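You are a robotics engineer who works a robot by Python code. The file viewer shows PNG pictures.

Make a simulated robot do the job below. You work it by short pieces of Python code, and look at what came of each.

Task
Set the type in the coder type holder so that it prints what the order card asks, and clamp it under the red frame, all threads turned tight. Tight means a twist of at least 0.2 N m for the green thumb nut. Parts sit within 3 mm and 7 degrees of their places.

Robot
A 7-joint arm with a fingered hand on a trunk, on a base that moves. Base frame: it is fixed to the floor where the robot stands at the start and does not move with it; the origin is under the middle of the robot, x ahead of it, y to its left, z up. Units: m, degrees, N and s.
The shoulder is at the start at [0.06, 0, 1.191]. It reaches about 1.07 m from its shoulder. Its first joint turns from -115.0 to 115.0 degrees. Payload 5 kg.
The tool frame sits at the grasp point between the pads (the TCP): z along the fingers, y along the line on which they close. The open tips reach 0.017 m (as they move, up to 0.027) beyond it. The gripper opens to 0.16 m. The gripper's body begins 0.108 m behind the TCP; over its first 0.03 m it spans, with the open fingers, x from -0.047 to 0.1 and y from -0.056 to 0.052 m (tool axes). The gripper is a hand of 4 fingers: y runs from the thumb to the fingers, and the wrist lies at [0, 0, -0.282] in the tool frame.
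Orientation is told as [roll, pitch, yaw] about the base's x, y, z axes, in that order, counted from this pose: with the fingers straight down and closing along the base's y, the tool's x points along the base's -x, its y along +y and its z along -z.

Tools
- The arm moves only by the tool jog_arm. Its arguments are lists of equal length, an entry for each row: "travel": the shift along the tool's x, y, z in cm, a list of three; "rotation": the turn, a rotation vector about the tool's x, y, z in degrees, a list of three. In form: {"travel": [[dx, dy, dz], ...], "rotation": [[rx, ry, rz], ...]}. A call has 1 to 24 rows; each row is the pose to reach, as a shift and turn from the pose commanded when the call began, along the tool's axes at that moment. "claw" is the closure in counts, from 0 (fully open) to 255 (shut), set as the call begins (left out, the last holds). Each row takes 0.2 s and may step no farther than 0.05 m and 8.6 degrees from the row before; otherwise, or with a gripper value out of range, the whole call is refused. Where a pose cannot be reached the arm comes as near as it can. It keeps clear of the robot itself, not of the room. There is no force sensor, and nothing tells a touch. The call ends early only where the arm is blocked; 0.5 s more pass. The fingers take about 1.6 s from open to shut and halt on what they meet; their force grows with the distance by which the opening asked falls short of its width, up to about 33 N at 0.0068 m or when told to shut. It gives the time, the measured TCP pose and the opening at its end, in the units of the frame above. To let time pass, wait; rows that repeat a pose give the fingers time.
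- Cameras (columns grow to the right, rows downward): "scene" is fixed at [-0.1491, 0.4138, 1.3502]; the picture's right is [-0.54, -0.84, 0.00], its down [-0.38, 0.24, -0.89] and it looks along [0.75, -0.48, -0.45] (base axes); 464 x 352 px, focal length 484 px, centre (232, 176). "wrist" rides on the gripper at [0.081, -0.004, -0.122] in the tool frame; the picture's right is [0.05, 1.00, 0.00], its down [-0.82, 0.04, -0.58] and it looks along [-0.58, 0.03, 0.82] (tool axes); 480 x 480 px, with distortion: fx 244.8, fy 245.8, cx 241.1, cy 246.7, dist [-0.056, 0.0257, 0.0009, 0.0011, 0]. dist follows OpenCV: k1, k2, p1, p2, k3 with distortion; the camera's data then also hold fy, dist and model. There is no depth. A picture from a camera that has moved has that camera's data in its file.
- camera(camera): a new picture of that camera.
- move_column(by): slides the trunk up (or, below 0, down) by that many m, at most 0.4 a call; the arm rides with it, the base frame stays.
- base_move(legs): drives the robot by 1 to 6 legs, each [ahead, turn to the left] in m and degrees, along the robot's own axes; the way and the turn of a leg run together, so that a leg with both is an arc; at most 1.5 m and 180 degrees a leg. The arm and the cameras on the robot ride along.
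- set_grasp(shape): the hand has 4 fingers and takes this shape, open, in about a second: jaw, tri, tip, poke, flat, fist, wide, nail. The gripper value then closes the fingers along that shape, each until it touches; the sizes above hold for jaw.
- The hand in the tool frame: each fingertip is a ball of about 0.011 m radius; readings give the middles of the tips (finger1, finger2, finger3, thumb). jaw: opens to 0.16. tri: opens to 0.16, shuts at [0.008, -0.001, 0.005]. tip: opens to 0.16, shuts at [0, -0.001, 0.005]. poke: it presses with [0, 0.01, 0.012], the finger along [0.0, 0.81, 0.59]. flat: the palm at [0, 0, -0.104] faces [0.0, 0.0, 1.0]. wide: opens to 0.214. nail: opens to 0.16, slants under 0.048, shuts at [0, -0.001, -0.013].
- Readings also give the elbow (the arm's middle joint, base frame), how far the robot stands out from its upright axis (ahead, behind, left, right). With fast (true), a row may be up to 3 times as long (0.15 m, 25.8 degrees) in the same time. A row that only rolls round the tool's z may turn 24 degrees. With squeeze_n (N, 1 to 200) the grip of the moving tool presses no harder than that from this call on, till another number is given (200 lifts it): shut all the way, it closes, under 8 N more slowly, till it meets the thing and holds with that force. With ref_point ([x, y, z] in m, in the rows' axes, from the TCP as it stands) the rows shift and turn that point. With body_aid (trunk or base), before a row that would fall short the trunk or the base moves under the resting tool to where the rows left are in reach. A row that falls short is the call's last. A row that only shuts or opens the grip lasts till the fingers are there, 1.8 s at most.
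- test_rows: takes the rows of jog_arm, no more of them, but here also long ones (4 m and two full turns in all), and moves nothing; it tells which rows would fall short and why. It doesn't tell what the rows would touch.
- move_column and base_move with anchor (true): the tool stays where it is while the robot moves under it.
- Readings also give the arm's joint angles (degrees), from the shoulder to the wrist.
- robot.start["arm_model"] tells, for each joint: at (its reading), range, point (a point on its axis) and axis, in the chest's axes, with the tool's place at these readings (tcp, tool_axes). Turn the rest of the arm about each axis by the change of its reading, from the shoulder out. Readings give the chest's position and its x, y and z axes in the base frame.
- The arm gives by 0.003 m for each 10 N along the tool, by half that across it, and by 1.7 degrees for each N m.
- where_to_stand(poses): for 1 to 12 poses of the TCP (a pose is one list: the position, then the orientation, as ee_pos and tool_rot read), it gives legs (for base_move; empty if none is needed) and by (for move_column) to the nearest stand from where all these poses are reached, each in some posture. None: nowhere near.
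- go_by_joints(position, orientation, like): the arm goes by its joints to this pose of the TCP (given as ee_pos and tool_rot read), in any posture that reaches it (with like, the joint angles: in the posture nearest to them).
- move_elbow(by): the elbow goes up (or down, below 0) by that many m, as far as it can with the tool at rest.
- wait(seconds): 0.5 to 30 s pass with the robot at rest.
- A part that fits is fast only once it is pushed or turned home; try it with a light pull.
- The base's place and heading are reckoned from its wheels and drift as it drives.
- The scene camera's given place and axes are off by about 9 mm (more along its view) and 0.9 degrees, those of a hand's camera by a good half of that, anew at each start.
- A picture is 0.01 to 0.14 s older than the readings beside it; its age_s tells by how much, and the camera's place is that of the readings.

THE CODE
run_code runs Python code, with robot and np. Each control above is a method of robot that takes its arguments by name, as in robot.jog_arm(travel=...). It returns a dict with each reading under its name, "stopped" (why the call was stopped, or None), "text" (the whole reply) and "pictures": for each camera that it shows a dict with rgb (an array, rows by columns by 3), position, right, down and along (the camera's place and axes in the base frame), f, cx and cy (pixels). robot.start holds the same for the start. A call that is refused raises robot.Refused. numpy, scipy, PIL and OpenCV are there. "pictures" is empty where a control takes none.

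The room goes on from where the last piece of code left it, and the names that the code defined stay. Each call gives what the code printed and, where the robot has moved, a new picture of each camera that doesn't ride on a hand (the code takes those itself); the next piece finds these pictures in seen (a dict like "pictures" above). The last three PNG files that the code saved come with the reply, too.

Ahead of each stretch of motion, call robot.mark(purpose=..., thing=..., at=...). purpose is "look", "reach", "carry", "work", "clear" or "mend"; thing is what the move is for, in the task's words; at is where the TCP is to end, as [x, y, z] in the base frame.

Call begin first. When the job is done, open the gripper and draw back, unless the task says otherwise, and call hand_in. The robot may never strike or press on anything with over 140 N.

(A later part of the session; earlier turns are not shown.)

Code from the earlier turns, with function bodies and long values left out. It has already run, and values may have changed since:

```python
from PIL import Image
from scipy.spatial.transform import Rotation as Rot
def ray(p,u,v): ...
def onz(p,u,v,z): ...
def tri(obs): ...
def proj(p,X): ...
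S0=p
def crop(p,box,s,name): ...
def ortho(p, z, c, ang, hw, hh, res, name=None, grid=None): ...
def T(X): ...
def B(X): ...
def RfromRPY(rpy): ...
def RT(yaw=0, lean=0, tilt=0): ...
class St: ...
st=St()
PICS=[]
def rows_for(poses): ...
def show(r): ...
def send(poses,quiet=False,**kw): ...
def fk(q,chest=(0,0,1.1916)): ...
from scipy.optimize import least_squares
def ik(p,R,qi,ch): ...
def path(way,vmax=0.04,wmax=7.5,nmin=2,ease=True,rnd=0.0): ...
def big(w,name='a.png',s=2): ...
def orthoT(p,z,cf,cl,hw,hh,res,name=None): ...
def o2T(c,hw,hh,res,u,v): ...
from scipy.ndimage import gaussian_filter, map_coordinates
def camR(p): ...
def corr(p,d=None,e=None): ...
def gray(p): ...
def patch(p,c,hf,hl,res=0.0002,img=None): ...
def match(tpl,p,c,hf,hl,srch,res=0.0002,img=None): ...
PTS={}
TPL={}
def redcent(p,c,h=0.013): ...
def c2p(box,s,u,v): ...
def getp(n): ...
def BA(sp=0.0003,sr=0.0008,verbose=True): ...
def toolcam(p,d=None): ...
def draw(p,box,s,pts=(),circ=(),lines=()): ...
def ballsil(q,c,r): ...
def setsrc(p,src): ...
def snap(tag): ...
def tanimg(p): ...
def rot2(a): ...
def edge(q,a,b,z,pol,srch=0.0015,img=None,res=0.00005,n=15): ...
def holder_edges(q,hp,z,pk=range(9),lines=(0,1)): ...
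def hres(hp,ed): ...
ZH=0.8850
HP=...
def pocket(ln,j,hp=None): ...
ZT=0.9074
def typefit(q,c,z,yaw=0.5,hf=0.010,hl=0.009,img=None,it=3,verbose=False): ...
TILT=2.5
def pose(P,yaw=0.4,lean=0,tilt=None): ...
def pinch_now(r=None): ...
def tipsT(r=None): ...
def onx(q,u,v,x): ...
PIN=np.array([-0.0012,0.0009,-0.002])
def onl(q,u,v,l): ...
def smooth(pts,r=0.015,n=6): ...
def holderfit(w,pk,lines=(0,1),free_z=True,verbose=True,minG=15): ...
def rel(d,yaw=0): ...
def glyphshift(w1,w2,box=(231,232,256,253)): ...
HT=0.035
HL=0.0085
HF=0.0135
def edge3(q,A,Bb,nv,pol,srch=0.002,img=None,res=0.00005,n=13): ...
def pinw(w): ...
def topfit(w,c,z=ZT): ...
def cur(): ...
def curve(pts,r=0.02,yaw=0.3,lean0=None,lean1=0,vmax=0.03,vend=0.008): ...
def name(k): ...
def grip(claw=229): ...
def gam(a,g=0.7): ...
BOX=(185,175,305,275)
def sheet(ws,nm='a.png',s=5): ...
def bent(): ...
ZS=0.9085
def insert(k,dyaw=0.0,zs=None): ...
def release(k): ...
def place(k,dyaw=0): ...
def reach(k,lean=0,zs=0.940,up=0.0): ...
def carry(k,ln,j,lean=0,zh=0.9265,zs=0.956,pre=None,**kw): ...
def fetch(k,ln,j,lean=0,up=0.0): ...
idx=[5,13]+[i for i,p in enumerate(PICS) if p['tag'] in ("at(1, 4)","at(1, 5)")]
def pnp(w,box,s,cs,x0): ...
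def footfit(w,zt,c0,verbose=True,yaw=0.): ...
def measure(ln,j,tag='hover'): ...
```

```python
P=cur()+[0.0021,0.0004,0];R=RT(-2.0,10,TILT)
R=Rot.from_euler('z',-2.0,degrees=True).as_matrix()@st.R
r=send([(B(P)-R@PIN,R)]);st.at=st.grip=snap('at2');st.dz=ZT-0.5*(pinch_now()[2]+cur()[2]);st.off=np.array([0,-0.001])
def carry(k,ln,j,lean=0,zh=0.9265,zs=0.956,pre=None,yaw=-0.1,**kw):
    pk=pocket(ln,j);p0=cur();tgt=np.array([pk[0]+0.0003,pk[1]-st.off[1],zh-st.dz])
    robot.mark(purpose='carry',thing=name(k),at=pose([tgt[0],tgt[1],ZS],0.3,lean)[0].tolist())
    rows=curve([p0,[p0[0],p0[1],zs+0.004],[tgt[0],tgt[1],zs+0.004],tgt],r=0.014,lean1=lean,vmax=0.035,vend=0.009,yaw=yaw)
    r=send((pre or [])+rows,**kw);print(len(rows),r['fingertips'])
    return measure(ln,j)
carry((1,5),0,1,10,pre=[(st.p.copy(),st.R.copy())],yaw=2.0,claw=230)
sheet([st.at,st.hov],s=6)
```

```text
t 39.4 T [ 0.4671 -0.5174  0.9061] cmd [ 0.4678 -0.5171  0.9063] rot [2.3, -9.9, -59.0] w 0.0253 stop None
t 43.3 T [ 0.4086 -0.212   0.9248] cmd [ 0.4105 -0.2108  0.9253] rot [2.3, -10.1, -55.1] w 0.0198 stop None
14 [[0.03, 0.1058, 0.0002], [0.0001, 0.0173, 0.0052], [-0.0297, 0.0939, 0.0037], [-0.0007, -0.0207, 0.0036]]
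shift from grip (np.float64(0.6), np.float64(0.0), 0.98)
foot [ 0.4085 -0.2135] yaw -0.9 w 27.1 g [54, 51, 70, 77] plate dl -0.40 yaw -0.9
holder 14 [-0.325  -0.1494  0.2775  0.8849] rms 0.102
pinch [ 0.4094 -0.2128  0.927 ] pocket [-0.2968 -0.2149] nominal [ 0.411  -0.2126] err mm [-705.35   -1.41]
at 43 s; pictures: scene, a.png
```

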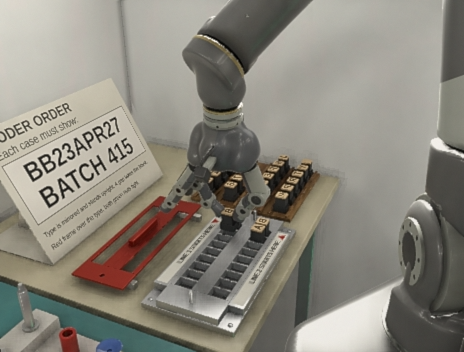

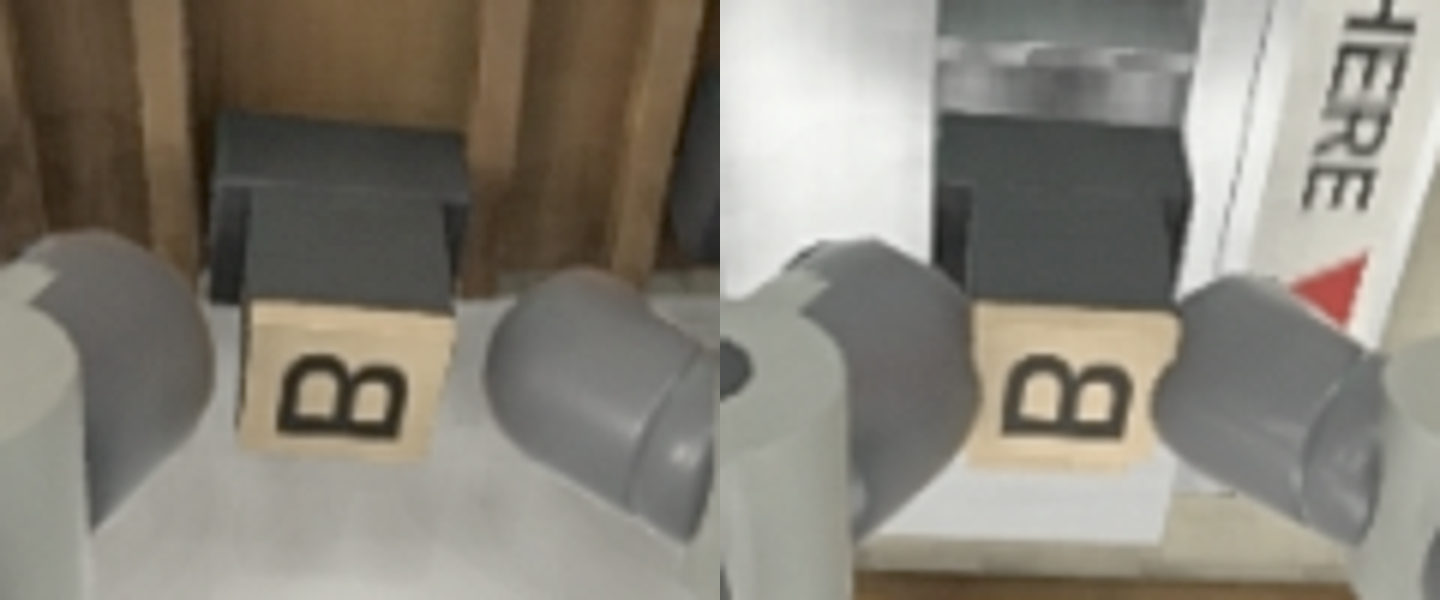

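```python
def holder_edges(q,hp,z,pk=range(9),lines=(0,1),srch=0.0011):
    f0,l0,yw,pit,gap,hf,hl=hp;Rm=rot2(yw);out=[]
    for ln in lines:
        for j in pk:
            if FILLED[ln][j]: continue
            c=np.array([gap*(1-2*ln),(j-4)*pit])
            for nm,a,b in (('+f',(hf,.6*hl),(hf,-.6*hl)),('-f',(-hf,-.6*hl),(-hf,.6*hl)),('+l',(-.7*hf,hl),(.7*hf,hl)),('-l',(.7*hf,-hl),(-.7*hf,-hl))):
                A=np.array([f0,l0])+Rm@(c+a);Bb=np.array([f0,l0])+Rm@(c+b)
                e=edge(q,A,Bb,z,+1,srch=srch)
                if e is not None: out.append((ln,j,nm,(A+Bb)/2+e[0]*e[2],e[1],e[0]))
    return out
FILLED=[[1,0,0,0,0,0,0,0,0],[1,1,0,0,0,0,0,0,0]]
def holderfit(w,pk,lines=(0,1),verbose=True,minG=15):
    q=corr(w);x=np.r_[HP[:3],ZH]
    for it,sr in enumerate((0.003,0.0012,0.001)):
        hp=HP.copy();hp[:3]=x[:3]
        ed=[e for e in holder_edges(q,hp,x[3],pk,lines,sr) if e[4]>minG and abs(e[5])<sr-0.00006]
        o=T(q['position']);z0=x[3]
        def f(y):
            h=HP.copy();h[:3]=y[:3]
            e2=[(a,b,c,o[:2]+(P-o[:2])*(o[2]-y[3])/(o[2]-z0),g,s) for a,b,c,P,g,s in ed]
            return np.r_[(hres(h,e2)-y[4])/0.00015,(y[3]-ZH)/0.0008,(y[2]-HP[2])/0.3,y[4]/0.0002,(y[:2]-HP[:2])/0.003]
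        s=least_squares(f,np.r_[x,0],loss='soft_l1',x_scale=[1e-3,1e-3,1,1e-3,1e-3]);x=s.x[:4]
    hp=HP.copy();hp[:3]=x[:3];nf=sum(e[2][1]=='f' for e in ed)
    if verbose: print('holder',len(ed),nf,x.round(5),'rms',round(float(np.sqrt(np.mean(s.fun**2))*.15),3))
    assert nf>=2 and len(ed)-nf>=2
    return hp,x[3]
hp,z=holderfit(st.hov,range(2,7));st.err=pocket(0,1,hp)-st.foot[0];print(pocket(0,1,hp),st.err*1000)
def boxlines(q,c,yaw,hf,hl,z): 
    return proj(q,B(np.array([np.r_[c+rot2(yaw)@[a*hf,b*hl],z] for a,b in [(-1,-1),(-1,1),(1,1),(1,-1),(-1,-1)]])))
q=corr(st.hov);zb=pinw(st.hov)[2]+st.dz-HT
Image.fromarray(gam(draw(st.hov,(195,140,295,260),8,lines=[boxlines(q,pocket(0,j,hp),hp[2],hp[5],hp[6],z) for j in (1,2,3)]+[boxlines(q,st.foot[0],st.foot[1],HF,HL,zb)]))).save('a.png')
```

```text
holder 30 16 [ 0.381  -0.1459  0.2736  0.8852] rms 0.096
[ 0.4091 -0.2114] [0.5817 2.0751]
at 43 s; pictures: a.png
```

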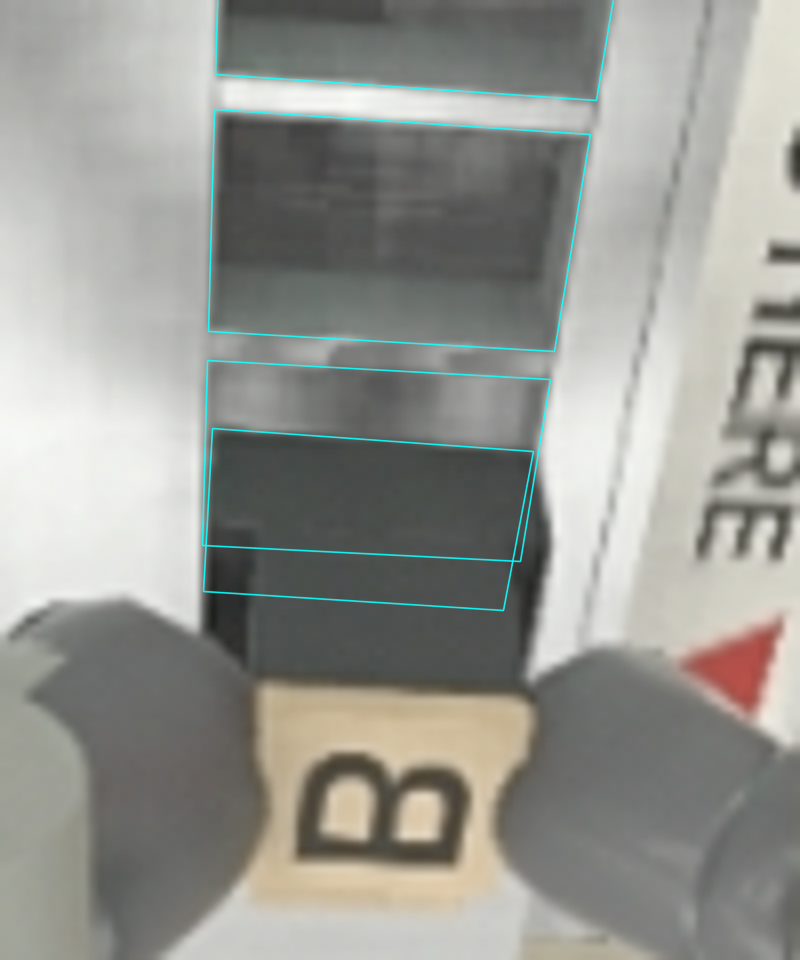

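```python
GONE={(2,0),(1,2),(1,4)}
def rackpose(w,skip=(),verbose=True):
    w.pop('e',None);q=corr(w);X=[];U=[]
    for k in TPL:
        if k[1:] in GONE or k[1:] in skip or k[2]==5: continue
        uv=proj(q,B(PTS[k]))[0]
        if uv.min()<14 or uv.max()>465 or uv[1]>330: continue
        im=gaussian_filter(gray(w),0.7)
        Y,sc=match(TPL[k],q,PTS[k],0.0084,0.0070,0.004,img=im)
        if sc>0.85: X.append(PTS[k]);U.append(proj(q,B(Y))[0])
    if len(X)<3: print('few glyphs',len(X));return None
    X=B(np.array(X));U=np.array(U)
    s=least_squares(lambda e:np.r_[(proj(corr(w,None,e),X)-U).ravel()/0.3,e[:3]/0.0012,e[3:]/0.002],np.zeros(6),loss='soft_l1',x_scale=1e-3)
    sd=np.sqrt(np.diag(np.linalg.inv(s.jac.T@s.jac)))
    if verbose: print('rack',len(X),'cam err mm',(T(s.x[:3])*1000).round(2),'deg',np.degrees(T(s.x[3:])).round(2),'sd z %.2f'%(sd[2]*1000),'rms %.2f'%np.sqrt(np.mean(s.fun**2)))
    e=s.x;pin=q['position']+e[:3]+Rot.from_rotvec(e[3:]).apply(B(pinw(w))-q['position'])
    return T(pin)
for n in (7,13,18,22,23):
    P=rackpose(PICS[n]);print(PICS[n]['tag'],P,pinw(PICS[n]),T(PICS[n]['cp']+PICS[n]['cR']@PIN))
print(st.dz)
```

```text
rack 4 cam err mm [-0.04 -0.32  0.38] deg [-0.01 -0.01 -0.01] sd z 0.31 rms 0.13
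atB [ 0.4132 -0.3381  0.9077] [ 0.4132 -0.3378  0.9073] [ 0.4128 -0.3392  0.9079]
rack 10 cam err mm [-0.82  0.4   0.16] deg [ 0.02 -0.15 -0.01] sd z 0.18 rms 1.80
at(1, 2) [ 0.4667 -0.4081  0.9082] [ 0.4672 -0.4085  0.908 ] [ 0.4665 -0.4086  0.9077]
rack 7 cam err mm [-0.78  0.71  0.64] deg [-0.01 -0.02 -0.04] sd z 0.16 rms 0.46
at(1, 4) [ 0.4665 -0.4771  0.9073] [ 0.4673 -0.4777  0.9066] [ 0.4667 -0.4769  0.9077]
rack 6 cam err mm [-1.82 -0.18  0.27] deg [-0.   -0.   -0.02] sd z 0.14 rms 0.60
at(1, 5) [ 0.4651 -0.5178  0.9091] [ 0.4669 -0.5176  0.9088] [ 0.4665 -0.5184  0.9085]
rack 5 cam err mm [0.12 0.62 0.23] deg [ 0.02 -0.   -0.04] sd z 0.16 rms 0.54
at2 [ 0.468  -0.5176  0.9085] [ 0.4679 -0.5183  0.9083] [ 0.4686 -0.518   0.9085]
-0.0010052635688311273
at 43 s; pictures: none, as the robot has not moved
```

```python
def insert(k,dyaw=0.0,zs=None):
    assert np.abs(st.err).max()<0.004
    e=st.err;D=(ZS if zs is None else zs)-st.dz-cur()[2]
    fr=[0.08,0.28,0.6,0.88,1.0] if np.abs(e).max()>0.0005 else [0.3,0.62,0.9,1.0]
    if np.abs(e).max()>0.0012: fr=[0.03,0.16,0.36,0.65,0.9,1.0]
    rows=[]
    for x in fr:
        R=Rot.from_euler('z',dyaw,degrees=True).as_matrix()@st.R
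        rows.append((B(cur()+[e[0],e[1],D*x])-R@PIN,R))
    r=send(rows);w=snap('seat');st.seat=w;sh=glyphshift(st.hov,w);print('seat',pinch_now(),'shift',sh)
    return abs(sh[0])<1.5 and abs(sh[1])<1.5 and sh[2]>0.85 and pinch_now()[2]<cur()[2]+0.0025
if place((1,5),1.2): FILLED[0][1]=1;GONE.add((1,5))
```

```text
t 44.8 T [ 0.4099 -0.2087  0.9081] cmd [ 0.4111 -0.2088  0.9073] rot [2.3, -10.1, -54.2] w 0.0198 stop None
seat [ 0.4108 -0.2095  0.9103] shift (np.float64(-0.2), np.float64(0.4), 0.87)
ok True
t 46.1 T [ 0.4101 -0.2085  0.9077] cmd [ 0.4111 -0.2088  0.9073] rot [2.3, -10.1, -54.0] w 0.0254 stop None
rel shift (np.float64(-0.2), np.float64(0.8), 0.99) top [ 0.4121 -0.212 ]
at 46 s; pictures: scene, b.png
```

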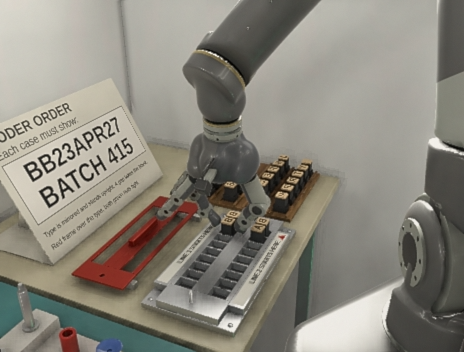

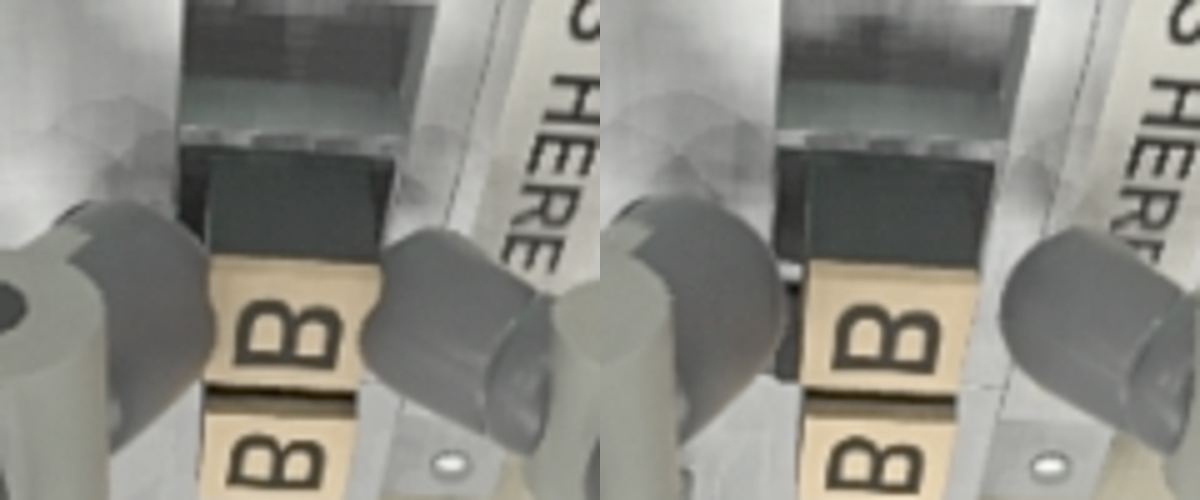

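```python
sq=corr(S0)
print(T(onz(sq,*c2p((0,70),6,975,630),0.8685)),T(onz(sq,*c2p((0,70),6,318,1163),0.8685)))
q=corr(PICS[3]);print([T(onz(q,u/3,v/3,0.8685)) for u,v in [(1300,745),(1438,545)]])
l=T(onz(sq,*c2p((0,70),6,975,630),0.8685))[1]
print('top corner',onl(sq,*c2p((0,70),6,668,48),l))
```

```text
[ 0.657  -0.3857  0.8685] [ 0.6457 -0.0291  0.8685]
[array([ 0.6463, -0.3282,  0.8685]), array([ 0.651 , -0.2445,  0.8685])]
top corner [ 0.7687 -0.3857  1.0789]
at 46 s; pictures: none, as the robot has not moved
```

```python
def fetch(k,ln,j,lean=0,up=0.0,yaw=0.1):
    e=reach(k,lean,up=up)
    if np.abs(e).max()>0.002:
        print('off, not gripped');sheet([st.at]);return False
    P=rackpose(st.at,skip=[k]);z=cur()[2] if P is None or abs(P[2]-cur()[2])>0.0015 else P[2]
    st.grip=st.at;st.dz=ZT-z
    carry(k,ln,j,lean,pre=[(st.p.copy(),st.R.copy())],claw=230);GONE.add(k)
    return True
def setone(k,ln,j,lean=0,up=0.0):
    print('=====',name(k),'line',ln+1,'pocket',j+1)
    if not fetch(k,ln,j,lean,up): return False
    c,yw,wd,pl,py=st.foot;y=0.6*(yw-0.6)+0.4*(py+0.3)
    if not(abs(wd-0.027)<0.0008 and -0.0011<pl<0.0005 and abs(y)<3 and np.abs(st.err).max()<0.003):
        print('check needed');sheet([st.at,st.hov]);return False
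    d=0.27-y;ok=place(k,d if abs(d)>0.6 else 0)
    if ok: FILLED[ln][j]=1;DONE.append((st.at,st.hov,st.rel))
    return ok
def report(n):
    Image.fromarray(gam(np.vstack([np.hstack([draw(w,BOX,4) for w in d]) for d in DONE[-n:]]))).save('b.png')
DONE=[]
n=0
for k,ln,j in [((0,2),0,2),((0,3),0,3),((1,3),0,4)]:
    if not setone(k,ln,j): break
    n+=1
if n==3: report(n)
```

```text
===== type 2 line 1 pocket 3
t 48.8 T [ 0.5176 -0.408   0.9062] cmd [ 0.5187 -0.4069  0.9057] rot [2.3, 0.0, -56.6] w 0.0279 stop None
type [ 0.5196 -0.409 ] pinch [ 0.5184 -0.4092  0.9082] err [1.2 0.2] [[0.03, 0.1241, -0.0152], [-0.0005, 0.0242, 0.0067], [-0.0301, 0.1249, -0.0152], [0.0005, -0.026, 0.0046]]
rack 9 cam err mm [ 0.25  0.81 -0.12] deg [ 0.02 -0.12 -0.1 ] sd z 0.24 rms 1.90
t 52.3 T [ 0.4096 -0.1896  0.9245] cmd [ 0.4104 -0.1897  0.9252] rot [2.3, 0.0, -56.7] w 0.0167 stop None
12 [[0.0297, 0.095, 0.0039], [0.0005, 0.0178, 0.0055], [-0.0297, 0.0954, 0.0038], [0.0002, -0.0208, 0.0043]]
shift from grip (np.float64(-2.2), np.float64(-0.2), 0.95)
foot [ 0.4098 -0.1901] yaw 0.0 w 27.0 g [37, 54, 76, 75] plate dl -0.43 yaw 0.3
holder 34 16 [ 0.3822 -0.1464  0.4143  0.8858] rms 0.14
pinch [ 0.4105 -0.1908  0.9265] pocket [ 0.4104 -0.19  ] nominal [ 0.4109 -0.1907] err mm [0.6  0.14]
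t 53.8 T [ 0.4117 -0.1899  0.9101] cmd [ 0.411  -0.1896  0.9072] rot [2.8, -0.1, -56.7] w 0.0183 stop None
seat [ 0.4125 -0.1911  0.9121] shift (np.float64(-2.0), np.float64(7.8), 0.92)
ok False
at 54 s; pictures: scene, b.png
```

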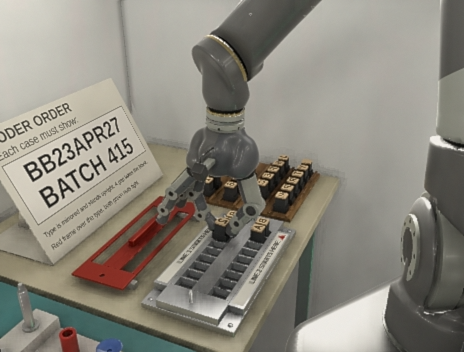

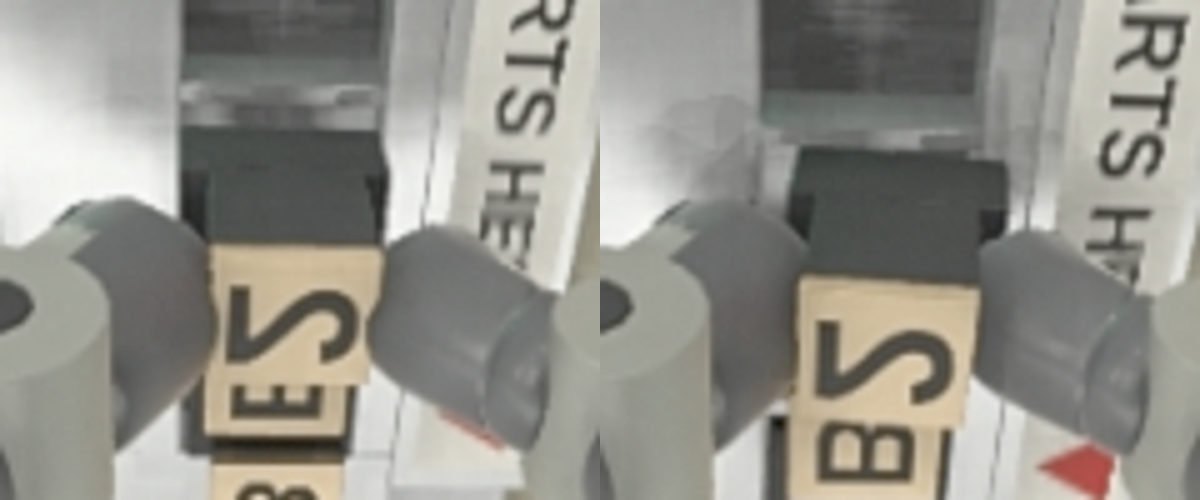

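```python
hp,z=holderfit(st.seat,range(3,8));print(pocket(0,2,hp),z)
robot.mark(purpose='mend',thing='type 2',at=pose(np.r_[pocket(0,2),ZS])[0].tolist())
r=send([rel([0,0,0.004]),rel([0,0,0.008]),rel([0,0,0.010])]);print(r['fingertips'])
w=snap('mend');hp,z=holderfit(w,range(3,8));print(pocket(0,2,hp),z,pinw(w))
Image.fromarray(gam(draw(w,(205,190,290,275),12),0.55)).save('a.png')
s=robot.camera(camera='scene')['pictures']['scene'];crop(s,(190,170,280,260),11,'b.png')
```

```text
holder 33 16 [ 0.3825 -0.1469  0.3684  0.8851] rms 0.083
[ 0.4106 -0.1904] 0.8851484560983558
t 54.9 T [ 0.4102 -0.1886  0.9156] cmd [ 0.411  -0.1896  0.9172] rot [2.4, 0.0, -56.8] w 0.0159 stop None
[[0.0303, 0.0979, 0.004], [-0.0001, 0.0185, 0.0062], [-0.0301, 0.0963, 0.003], [0.0005, -0.0201, 0.004]]
holder 34 16 [ 0.3816 -0.146   0.3268  0.8846] rms 0.108
[ 0.4097 -0.1896] 0.8846400074608541 [ 0.411  -0.1898  0.9176]
at 55 s; pictures: scene, a.png, b.png
```

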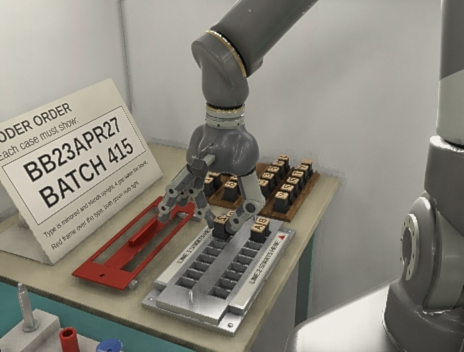

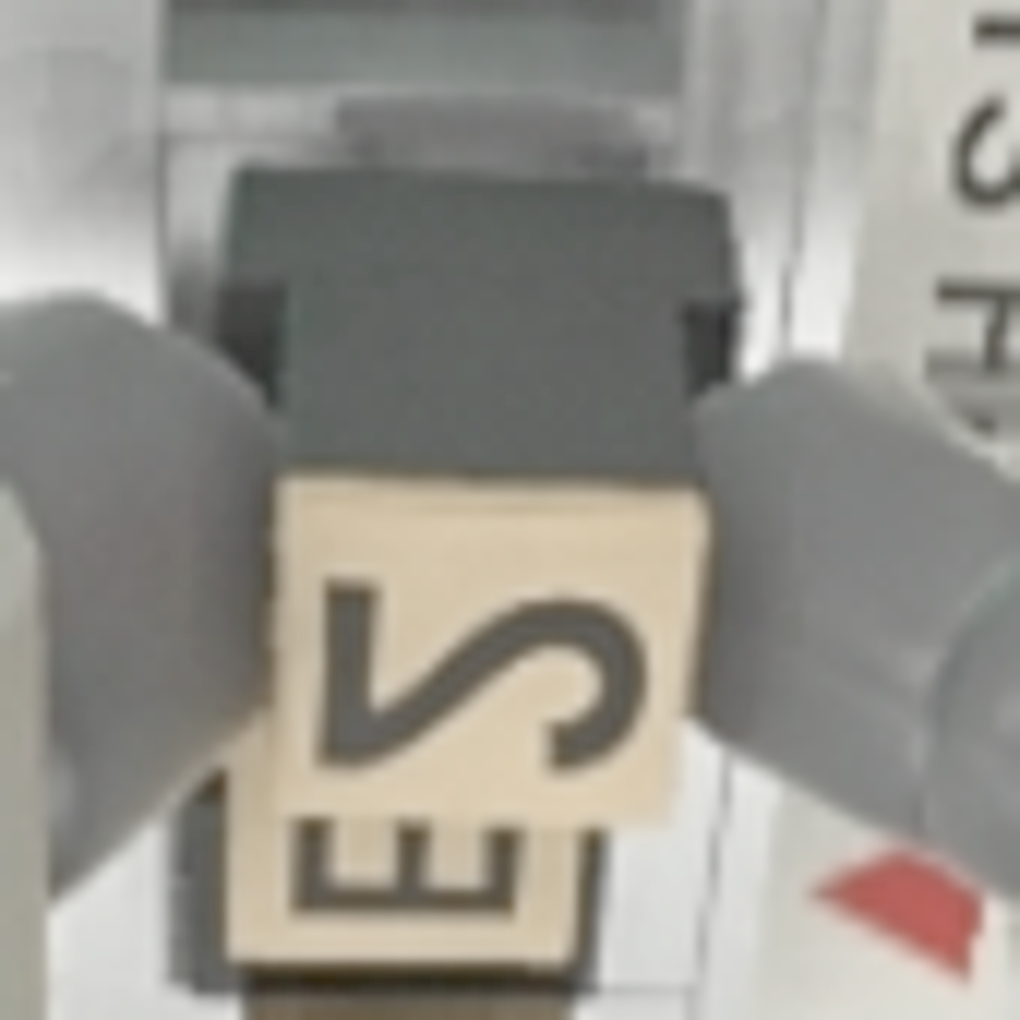

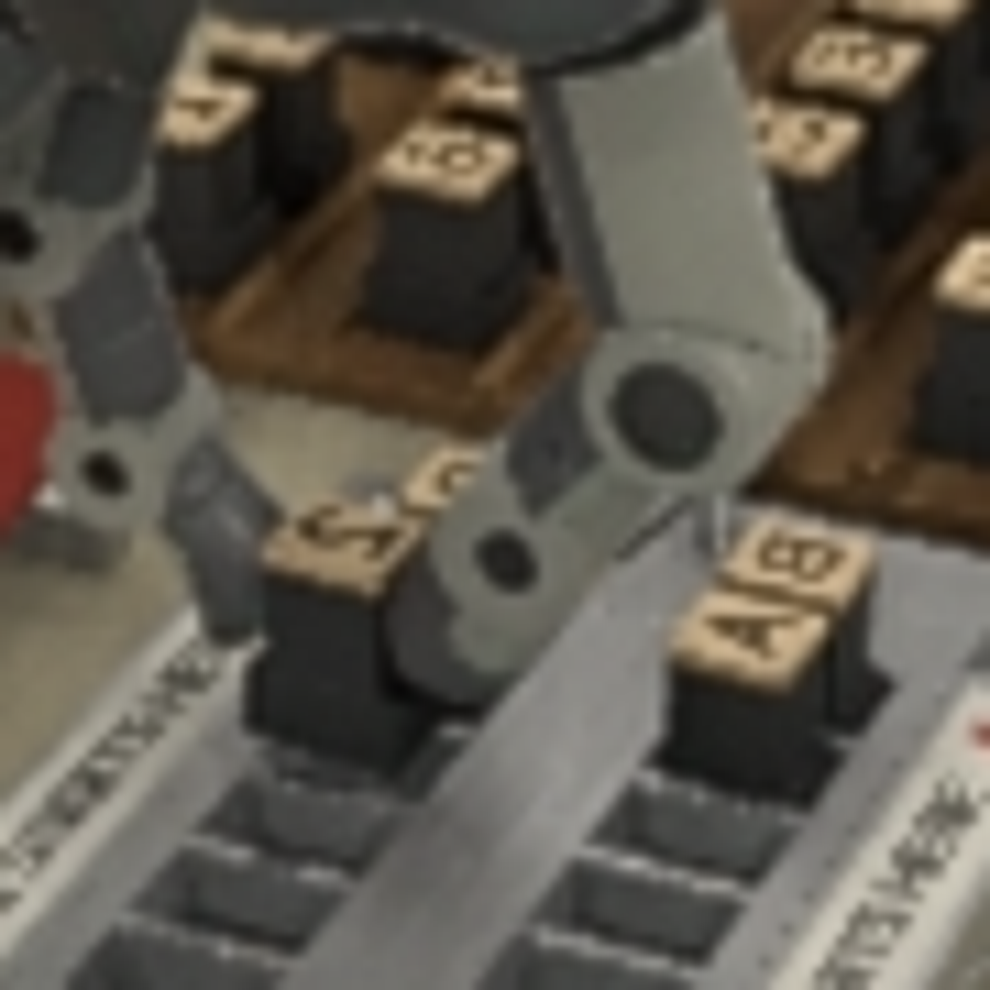

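```python
NW=0.0098
EDG=[('bot1',(-.012,HL,-HT),(-.001,HL,-HT),(0,0,-1),'d'),('bot2',(.001,HL,-HT),(.012,HL,-HT),(0,0,-1),'d'),
     ('L',(-HF,HL,-HT+.002),(-HF,HL,-HT+.010),(-1,0,0),'d'),('R',(HF,HL,-HT+.002),(HF,HL,-HT+.010),(1,0,0),'d'),
     ('pl1',(-.008,HL,-.0032),(-.0005,HL,-.0032),(0,0,-1),'t'),('pl2',(.0005,HL,-.0032),(.008,HL,-.0032),(0,0,-1),'t')]
def tfm(x,P): return x[:3]+Rot.from_rotvec(np.radians(x[3:])).apply(P)
def getedges(w,q,x,sr):
    dk=np.minimum(gray(w),np.median(gray(w)[212:225,235:250])+55);red=w['rgb'][...,0].astype(np.float32);out=[]
    for nm,a,b,nv,kind in EDG:
        A,Bb=tfm(x,np.array([a,b]));N=Rot.from_rotvec(np.radians(x[3:])).apply(nv)
        s,g=edge3(q,A,Bb,N,1 if kind=='d' else -1,sr*(2 if nv[2] else 1),dk if kind=='d' else red)
        out.append((proj(q,B((A+Bb)/2+s*N))[0],g))
    return out
def edgeres(q,x,eo):
    r=[]
    for (nm,a,b,nv,kind),(uv,g) in zip(EDG,eo):
        p=proj(q,B(tfm(x,np.array([a,b]))));t=p[1]-p[0];t/=np.linalg.norm(t);r.append(t[0]*(uv-p[0])[1]-t[1]*(uv-p[0])[0])
    return np.array(r)
GF,GL=np.meshgrid(np.linspace(-.0082,.0082,42),np.linspace(-.0068,.0068,35),indexing='ij');GP=np.c_[GF.ravel(),GL.ravel(),0*GF.ravel()]
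def tex(q,x,im):
    uv=proj(q,B(tfm(x,GP)));v=map_coordinates(im,[uv[:,1],uv[:,0]],order=3,mode='nearest');return (v-v.mean())/v.std()
def fit6(w,x0,wref,xref,e=None,prior=None,extra=None):
    qr=corr(wref);T0=tex(qr,xref,gaussian_filter(gray(wref),.6));b0=edgeres(qr,xref,getedges(wref,qr,xref,0.001))
    q=corr(w);im=gaussian_filter(gray(w),.6);x=np.array(x0,float)
    for sr in (0.002,0.001,0.0008):
        eo=getedges(w,q,x,sr)
        f=lambda y:np.r_[(edgeres(q,y,eo)-b0)/0.2,(tex(q,y,im)-T0)/0.9,[] if extra is None else extra(y)]
        s=least_squares(f,x,x_scale=[1e-3]*3+[1]*3,diff_step=None,loss='soft_l1');x=s.x
    print('fit',x.round(4),'sd',(np.sqrt(np.diag(np.linalg.inv(s.jac.T@s.jac)))*[1000,1000,1000,1,1,1]).round(2),'edge res',(s.fun[:6]*.2).round(2),'tex rms',round(float(s.fun[6:6+len(GP)].std()*.9),3))
    return x
wref=st.hov;xref=np.r_[st.foot[0],pinw(wref)[2]+st.dz,0,0,0.1]
wm=PICS[-1]
x0=pnp(wm,(205,190),12,dict(bl=(236,168),br=(727,192),sl=(220,284),sr=(742,302),pl=(280,475),pr=(706,490),fl=(268,815),fr=(670,830)),np.r_[0.4105,-0.190,0.9245])
xm=fit6(wm,x0,wref,xref)
for z0 in (0.923,0.926):
    x1=xm.copy();x1[1]+=(z0-x1[2])*0.68;x1[2]=z0;fit6(wm,x1,wref,xref)
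xs=fit6(st.seat,xm+[0.001,-0.001,-0.005,0,-3,0],wref,xref)
print('jam corner',tfm(xs,np.array([[HF,0,-HT],[-HF,0,-HT]])),'now',tfm(xm,np.array([[HF,0,-HT],[-HF,0,-HT]])))
sq=corr(s)
def typelines(q,x):
    top=np.array([[-NW,-HL,0],[-NW,HL,0],[NW,HL,0],[NW,-HL,0],[-NW,-HL,0]]);face=np.array([[-NW,HL,0],[-NW,HL,-.0215],[-HF,HL,-.0215],[-HF,HL,-HT],[HF,HL,-HT],[HF,HL,-.0215],[NW,HL,-.0215],[NW,HL,0]])
    return [proj(q,B(tfm(x,L))) for L in (top,face)]
Image.fromarray(np.hstack([gam(draw(wm,(205,190,290,275),9,lines=typelines(corr(wm),xm))),gam(draw(s,(205,200,280,251),15,lines=typelines(sq,xm)+typelines(sq,np.r_[pocket(1,1),ZS,0,0,0.3])))])).save('a.png')
```

```text
[ 0.4116 -0.1887  0.9247  0.1052 -1.9348  0.0365] 1.0703807662920894
fit [ 0.411  -0.1893  0.9233  0.6723 -3.117   0.1089] sd [0.05 0.3  0.43 0.29 0.12 0.04] edge res [ 0.13 -0.07  0.15 -0.14  0.02 -0.08] tex rms 0.174
fit [ 0.411  -0.1893  0.9233  0.6507 -3.1228  0.1268] sd [0.04 0.23 0.34 0.05 0.08 0.03] edge res [ 0.1  -0.06  0.15 -0.15  0.02 -0.08] tex rms 0.174
fit [ 0.411  -0.1893  0.9233  0.6322 -3.1527  0.1524] sd [0.04 0.23 0.34 0.07 0.11 0.05] edge res [ 0.08 -0.09  0.14 -0.07  0.02 -0.08] tex rms 0.174
fit [ 0.4104 -0.1904  0.9192  0.5658 -7.6279  0.0795] sd [0.05 0.32 0.46 0.31 0.11 0.05] edge res [ 0.13 -0.1   0.07 -0.47  0.03 -0.27] tex rms 0.171
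jam corner [[ 0.4284 -0.19    0.8863]
 [ 0.4017 -0.19    0.8828]] now [[ 0.4264 -0.1888  0.889 ]
 [ 0.3994 -0.1889  0.8876]]
at 55 s; pictures: a.png
```

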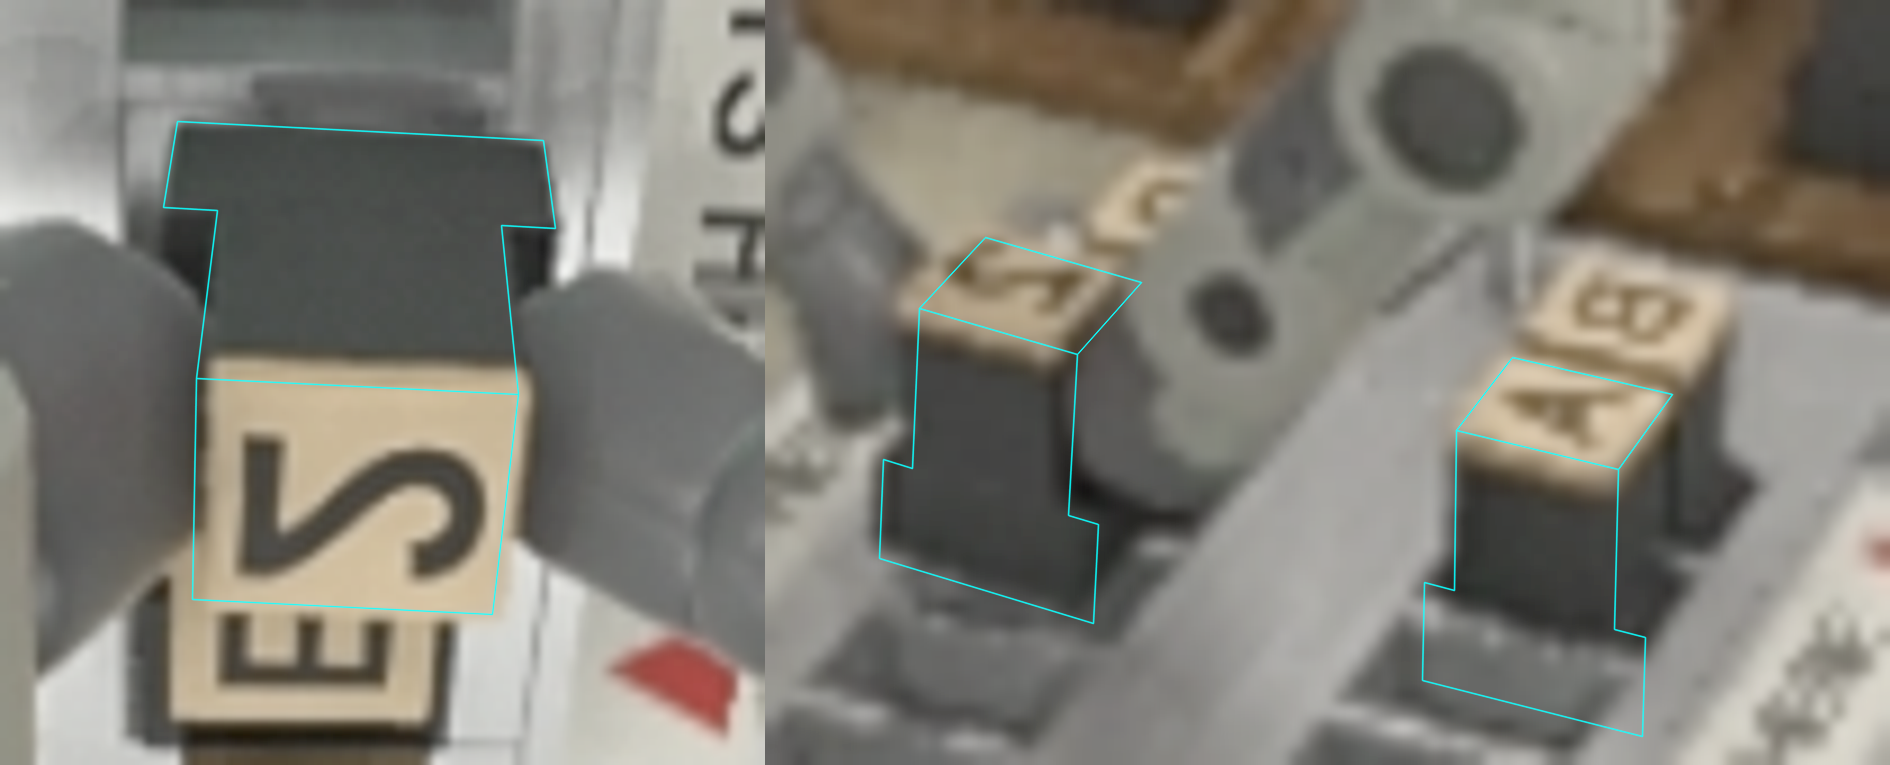

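```python
def truepin(w,j):
    hp,z=holderfit(w,range(j+1,min(9,j+6)),verbose=False);return pinw(w)-np.r_[pocket(0.5,j,hp)-pocket(0.5,j),z-ZH]
FS=[r_[:] for r_ in FILLED];FILLED=[[0]*9,[1,1]+[0]*7]
for n,j in [(9,0),(10,0),(11,0),(12,0),(15,1),(16,1),(17,1),(19,0),(20,0),(21,0),(24,1),(25,1),(26,1),(28,2),(29,2),(30,2)]:
    w=PICS[n];tp=truepin(w,j);c=T(w['cp']+w['cR']@PIN);print(n,w['tag'],'true',tp,'true-cmd',((tp-c)*1000).round(1),'read-cmd',((pinw(w)-c)*1000).round(1),'tips',w['tips'][1,1],w['tips'][3,1])
FILLED=FS
Image.fromarray(gam(np.vstack([np.hstack([draw(PICS[n],(210,190,280,260),6) for n in ns]) for ns in ((11,16,20,25),(12,17,21,26))]),0.5)).save('a.png')
```

```text
9 hoverB true [ 0.3559 -0.2339  0.9253] true-cmd [ 0.1  0.6 -0.7] read-cmd [-0.3  0.2  0.2] tips 0.0176 -0.0201
10 inB true [ 0.355  -0.2341  0.9163] true-cmd [-0.5 -0.1 -0.7] read-cmd [-0.4 -0.5 -0.4] tips 0.0176 -0.0201
11 seatB true [ 0.3558 -0.2342  0.9086] true-cmd [-0.2 -0.2  0.6] read-cmd [-0.4  0.4  0.4] tips 0.0176 -0.0201
12 relB true [ 0.3559 -0.2342  0.9076] true-cmd [-0.1 -0.1 -0.4] read-cmd [-0.7 -0.5 -1.2] tips 0.0233 -0.0248
15 hover true [ 0.3557 -0.2125  0.9265] true-cmd [ 0.1 -0.2 -0.9] read-cmd [-0.9  0.4 -1.4] tips 0.0182 -0.0203
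16 seat true [ 0.3554 -0.2122  0.9093] true-cmd [-0.1  0.3 -0.2] read-cmd [-0.2  1.1 -0.4] tips 0.0182 -0.0203
17 rel true [ 0.3556 -0.2123  0.9089] true-cmd [ 0.1  0.1 -0.5] read-cmd [-0.1  1.  -0.6] tips 0.024 -0.0247
19 hover true [ 0.4111 -0.2337  0.9258] true-cmd [-0.3  0.3 -0.5] read-cmd [-0.8  1.1  0.4] tips 0.0196 -0.0219
20 seat true [ 0.4125 -0.236   0.9084] true-cmd [ 0.6 -0.4  0.1] read-cmd [-0.6  0.5  0.6] tips 0.0187 -0.0219
21 rel true [ 0.4129 -0.236   0.908 ] true-cmd [ 1.  -0.4 -0.3] read-cmd [-0.2  0.4  0.2] tips 0.0237 -0.026
24 hover true [ 0.4113 -0.214   0.9268] true-cmd [-0.  -2.4 -0.7] read-cmd [-1.9 -1.2 -0.5] tips 0.0173 -0.0207
25 seat true [ 0.4113 -0.2114  0.9088] true-cmd [-0.7 -1.9 -0.7] read-cmd [-1.2  0.   0.8] tips 0.0173 -0.0207
26 rel true [ 0.4114 -0.2112  0.9084] true-cmd [-0.5 -1.6 -1.1] read-cmd [-1.   0.3  0.4] tips 0.0228 -0.026
28 hover true [ 0.411  -0.1915  0.9257] true-cmd [-0.2 -0.6 -1.5] read-cmd [-0.8  0.1 -0.7] tips 0.0178 -0.0208
29 seat true [ 0.4129 -0.1914  0.912 ] true-cmd [ 1.  -0.6  2.8] read-cmd [ 0.7 -0.4  2.9] tips 0.0166 -0.0208
30 mend true [ 0.4122 -0.1909  0.918 ] true-cmd [ 0.4 -0.1 -1.2] read-cmd [-0.8  1.  -1.6] tips 0.0185 -0.0201
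at 55 s; pictures: a.png
```

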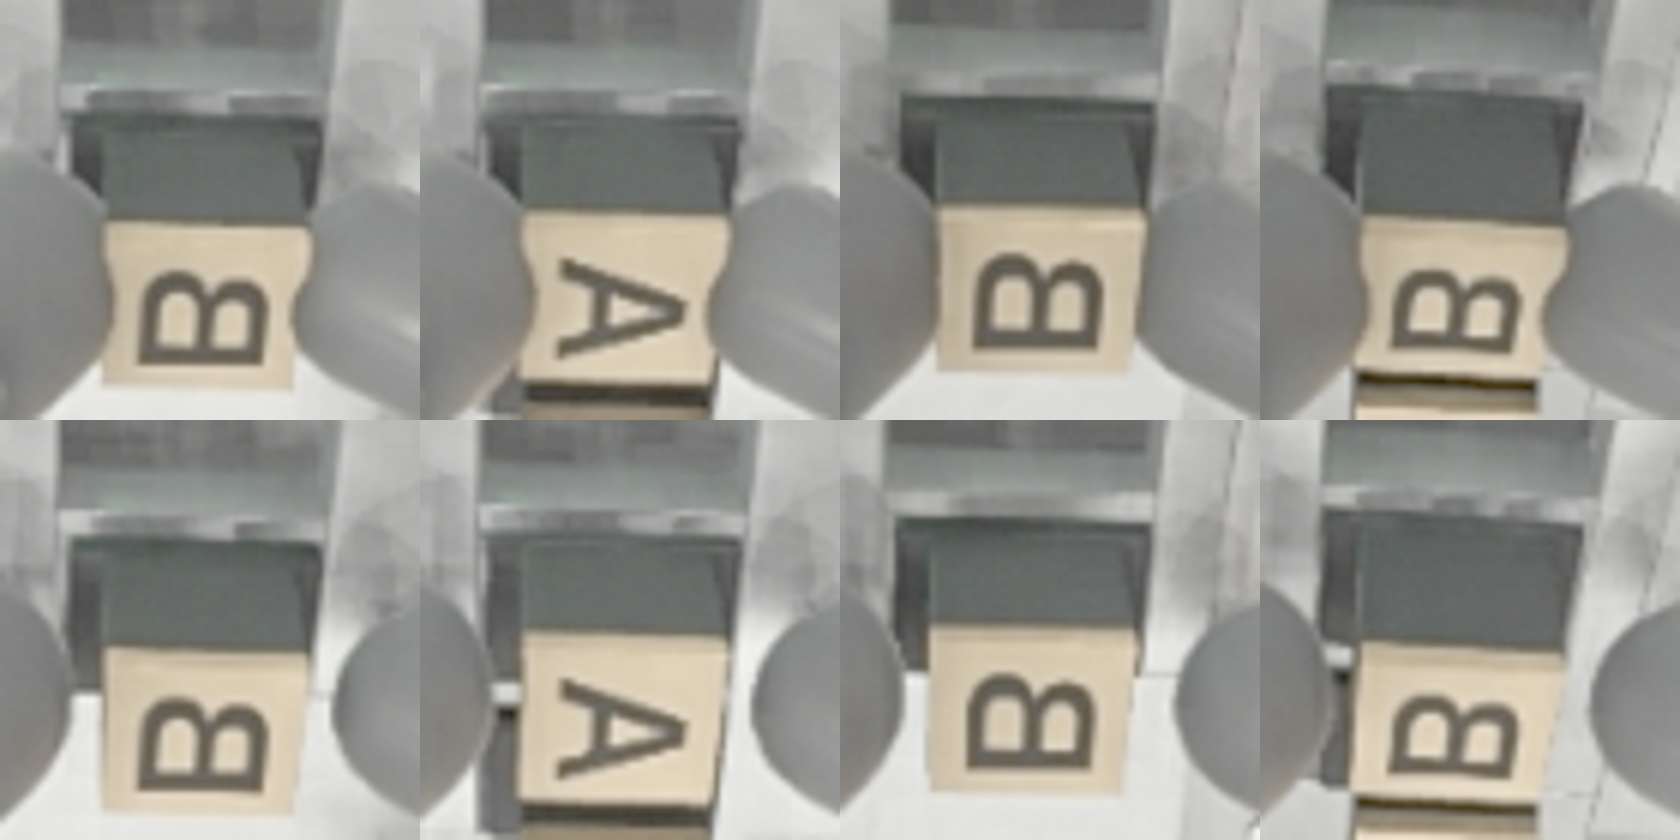

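```python
xm2=xm.copy();xm2[0]+=0.0006;xm2[4]+=1.05
foot=tfm(xm2,np.array([0,0,-HT]));print(foot)
hp,z=holderfit(wm,range(3,8));pk=pocket(0,2,hp)
def turn_about(Pt,rv,d):
    """pose after turning by rv (table axes, deg) about table point Pt and shifting by d"""
    Rd=Rot.from_rotvec(np.radians(B(np.array(rv,float)))).as_matrix();c=B(np.array(Pt,float))
    return (c+Rd@(st.p-c)+B(np.array(d,float)),Rd@st.R)
d=np.r_[(pk-foot[:2])*[0.9,1],0.0]
r=send([turn_about(foot,[-0.2,1.0,0],d*.5),turn_about(foot,[-0.4,2.0,0],d)])
w=snap('mend2');hp,z=holderfit(w,range(3,8));pk=pocket(0,2,hp)
xref2=xref.copy();xref2[4]=1.05;xref2[0]+=0.00064
x=fit6(w,np.r_[pk+[0,0],0.9233,0,0,0],wref,xref2);foot=tfm(x,np.array([0,0,-HT]));print('foot',foot,'pocket',pk,z)
Image.fromarray(gam(draw(w,(205,180,290,275),10,lines=typelines(corr(w),x)+[boxlines(corr(w),pocket(0,j,hp),hp[2],hp[5],hp[6],z) for j in (2,3)]))).save('a.png')
```

```text
[ 0.4128 -0.1889  0.8883]
holder 34 16 [ 0.3816 -0.146   0.3268  0.8846] rms 0.108
t 55.8 T [ 0.409  -0.1886  0.917 ] cmd [ 0.4093 -0.1901  0.9172] rot [0.5, -0.3, -56.7] w 0.0162 stop None
holder 33 16 [ 0.3824 -0.1451  0.3324  0.8862] rms 0.085
fit [ 0.4106 -0.1895  0.9242  0.5056  0.4264  0.0346] sd [0.04 0.25 0.37 0.11 0.05 0.04] edge res [ 0.17 -0.08  0.54 -0.28 -0.04 -0.16] tex rms 0.117
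foot [ 0.4104 -0.1892  0.8892] pocket [ 0.4105 -0.1887] 0.8861940657704781
at 56 s; pictures: scene, a.png
```

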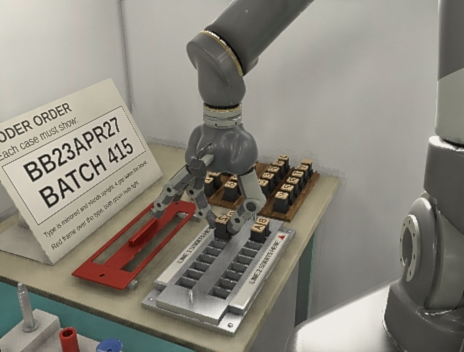

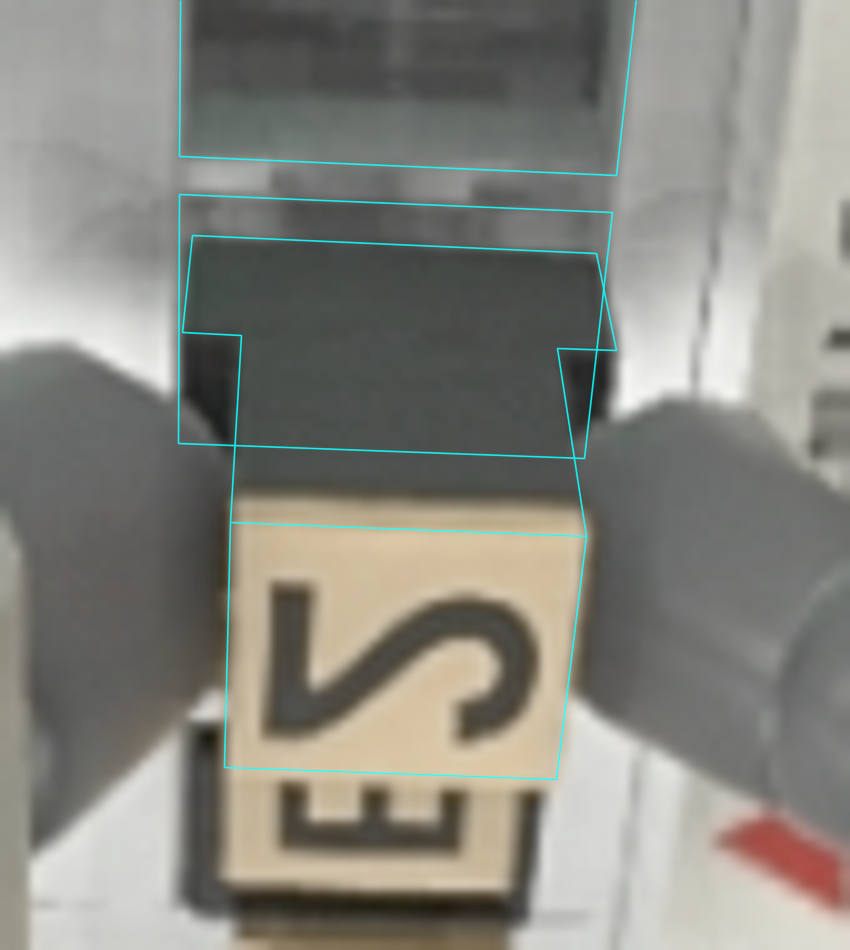

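```python
wh=w
r=send([rel([0,0.0003,-0.003]),rel([0,0.0003,-0.006])]);w=snap('in');sh=glyphshift(wh,w,(231,240,256,260));print(sh)
ws=[w]
if abs(sh[0])<0.9 and abs(sh[1])<0.9:
    D=0.9062-cur()[2];r=send([rel([0,0,D*.6]),rel([0,0,D])]);st.seat=snap('seat');sh=glyphshift(wh,st.seat,(231,240,256,260));print(sh);ws.append(st.seat)
    if abs(sh[0])<1.3 and abs(sh[1])<1.3:
        release((0,2));ws.append(st.rel);FILLED[0][2]=1
sheet(ws,s=4)
```

```text
t 56.7 T [ 0.4082 -0.1892  0.9104] cmd [ 0.4093 -0.1898  0.9112] rot [0.5, -0.3, -56.7] w 0.0167 stop None
(np.float64(-0.4), np.float64(-0.2), 0.96)
t 57.6 T [ 0.4084 -0.1901  0.9046] cmd [ 0.4093 -0.1898  0.9042] rot [0.5, -0.3, -56.7] w 0.0165 stop None
(np.float64(0.2), np.float64(0.0), 0.95)
t 59.1 T [ 0.4084 -0.19    0.9045] cmd [ 0.4093 -0.1898  0.9042] rot [0.5, -0.3, -56.7] w 0.0255 stop None
rel shift (np.float64(-0.8), np.float64(-2.8), 0.98) top [ 0.4098 -0.1916]
at 59 s; pictures: scene, a.png
```

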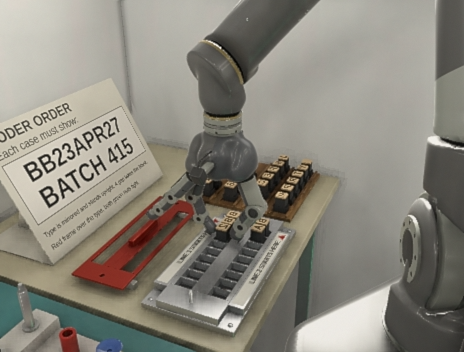

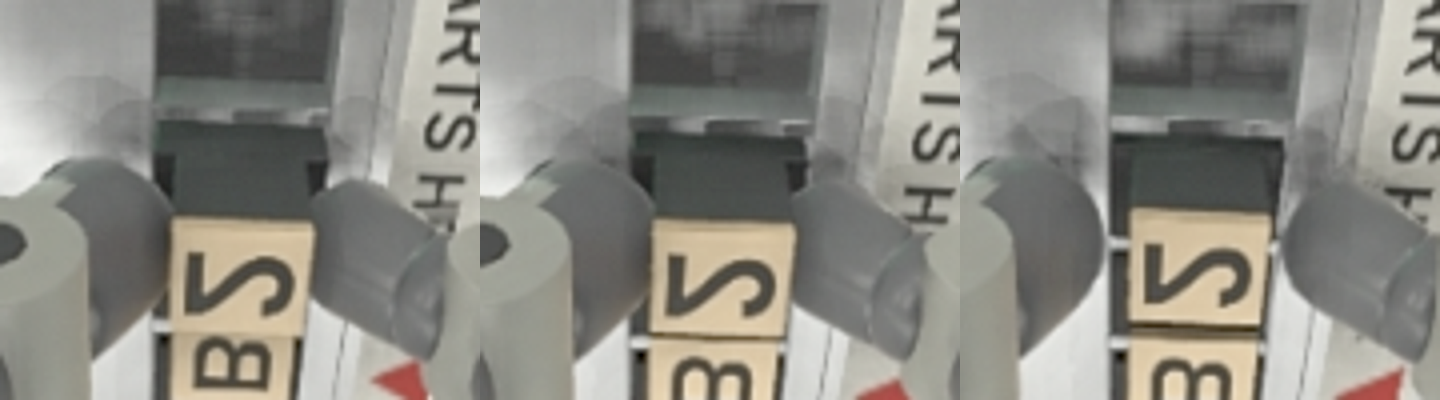

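```python
def carry(k,ln,j,lean=0,zh=0.9243,zs=0.956,pre=None,yaw=-0.1,**kw):
    pk=pocket(ln,j);p0=cur();tgt=np.array([pk[0]+0.0003,pk[1]-st.off[1]+0.0003+lean*0.00012,zh-st.dz])
    robot.mark(purpose='carry',thing=name(k),at=pose([tgt[0],tgt[1],ZS],0.3,lean)[0].tolist())
    rows=curve([p0,[p0[0],p0[1],zs+0.004],[tgt[0],tgt[1],zs+0.004],tgt],r=0.014,lean1=lean,vmax=0.035,vend=0.007,yaw=yaw)
    r=send((pre or [])+rows,quiet=True,**kw);print(len(rows),r['gripper_width'],r['fingertips'])
    return measure(ln,j)
def step(d,fr,dyaw=0):
    R=Rot.from_euler('z',dyaw,degrees=True).as_matrix()@st.R
    return send([(B(cur()+[d[0],d[1],d[2]*x])-R@PIN,R) for x in fr],quiet=True)
def truepin(w,j):
    hp,z=holderfit(w,range(j+1,min(9,j+6)),verbose=False);return pinw(w)-np.r_[pocket(0.5,j,hp)-pocket(0.5,j),z-ZH]
def insert(k,dyaw=0.0,zs=None):
    assert np.abs(st.err).max()<0.004
    e=st.err*[0.75,0.9];D=0.9170-st.dz-cur()[2]
    step([e[0],e[1],D],[0.1,0.5,1] if np.abs(e).max()>0.0005 else [0.5,1],dyaw)
    w=snap('in');st.seat=w;sh=glyphshift(st.hov,w);dzr=pinch_now()[2]-cur()[2];print('in: shift',sh,'dz %.1f'%(dzr*1000))
    if not(abs(sh[0])<1.1 and abs(sh[1])<1.1 and sh[2]>0.8 and dzr<0.002): return False
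    step([0,0,ZS-st.dz-cur()[2]],[0.65,1])
    w=snap('seat');st.seat=w;sh=glyphshift(st.hov,w);dzr=pinch_now()[2]-cur()[2];print('seat: shift',sh,'dz %.1f'%(dzr*1000))
    return abs(sh[0])<1.6 and abs(sh[1])<1.6 and sh[2]>0.8 and dzr<0.0025
def run(jobs):
    n=0
    for a in jobs:
        if not setone(*a): return
        n+=1
    report(n)
run([((0,3),0,3),((1,3),0,4)])
```

```text
===== type 3 line 1 pocket 4
t 61.9 T [ 0.5169 -0.442   0.9057] cmd [ 0.519  -0.441   0.9057] rot [2.4, 0.2, -56.6] w 0.0255 stop None
type [ 0.5199 -0.4425] pinch [ 0.5177 -0.4432  0.9077] err [2.2 0.7] [[0.0307, 0.1247, -0.0146], [-0.0003, 0.0245, 0.0073], [-0.0298, 0.1218, -0.0135], [-0.0003, -0.0265, 0.0049]]
off, not gripped
at 62 s; pictures: scene, a.png
```

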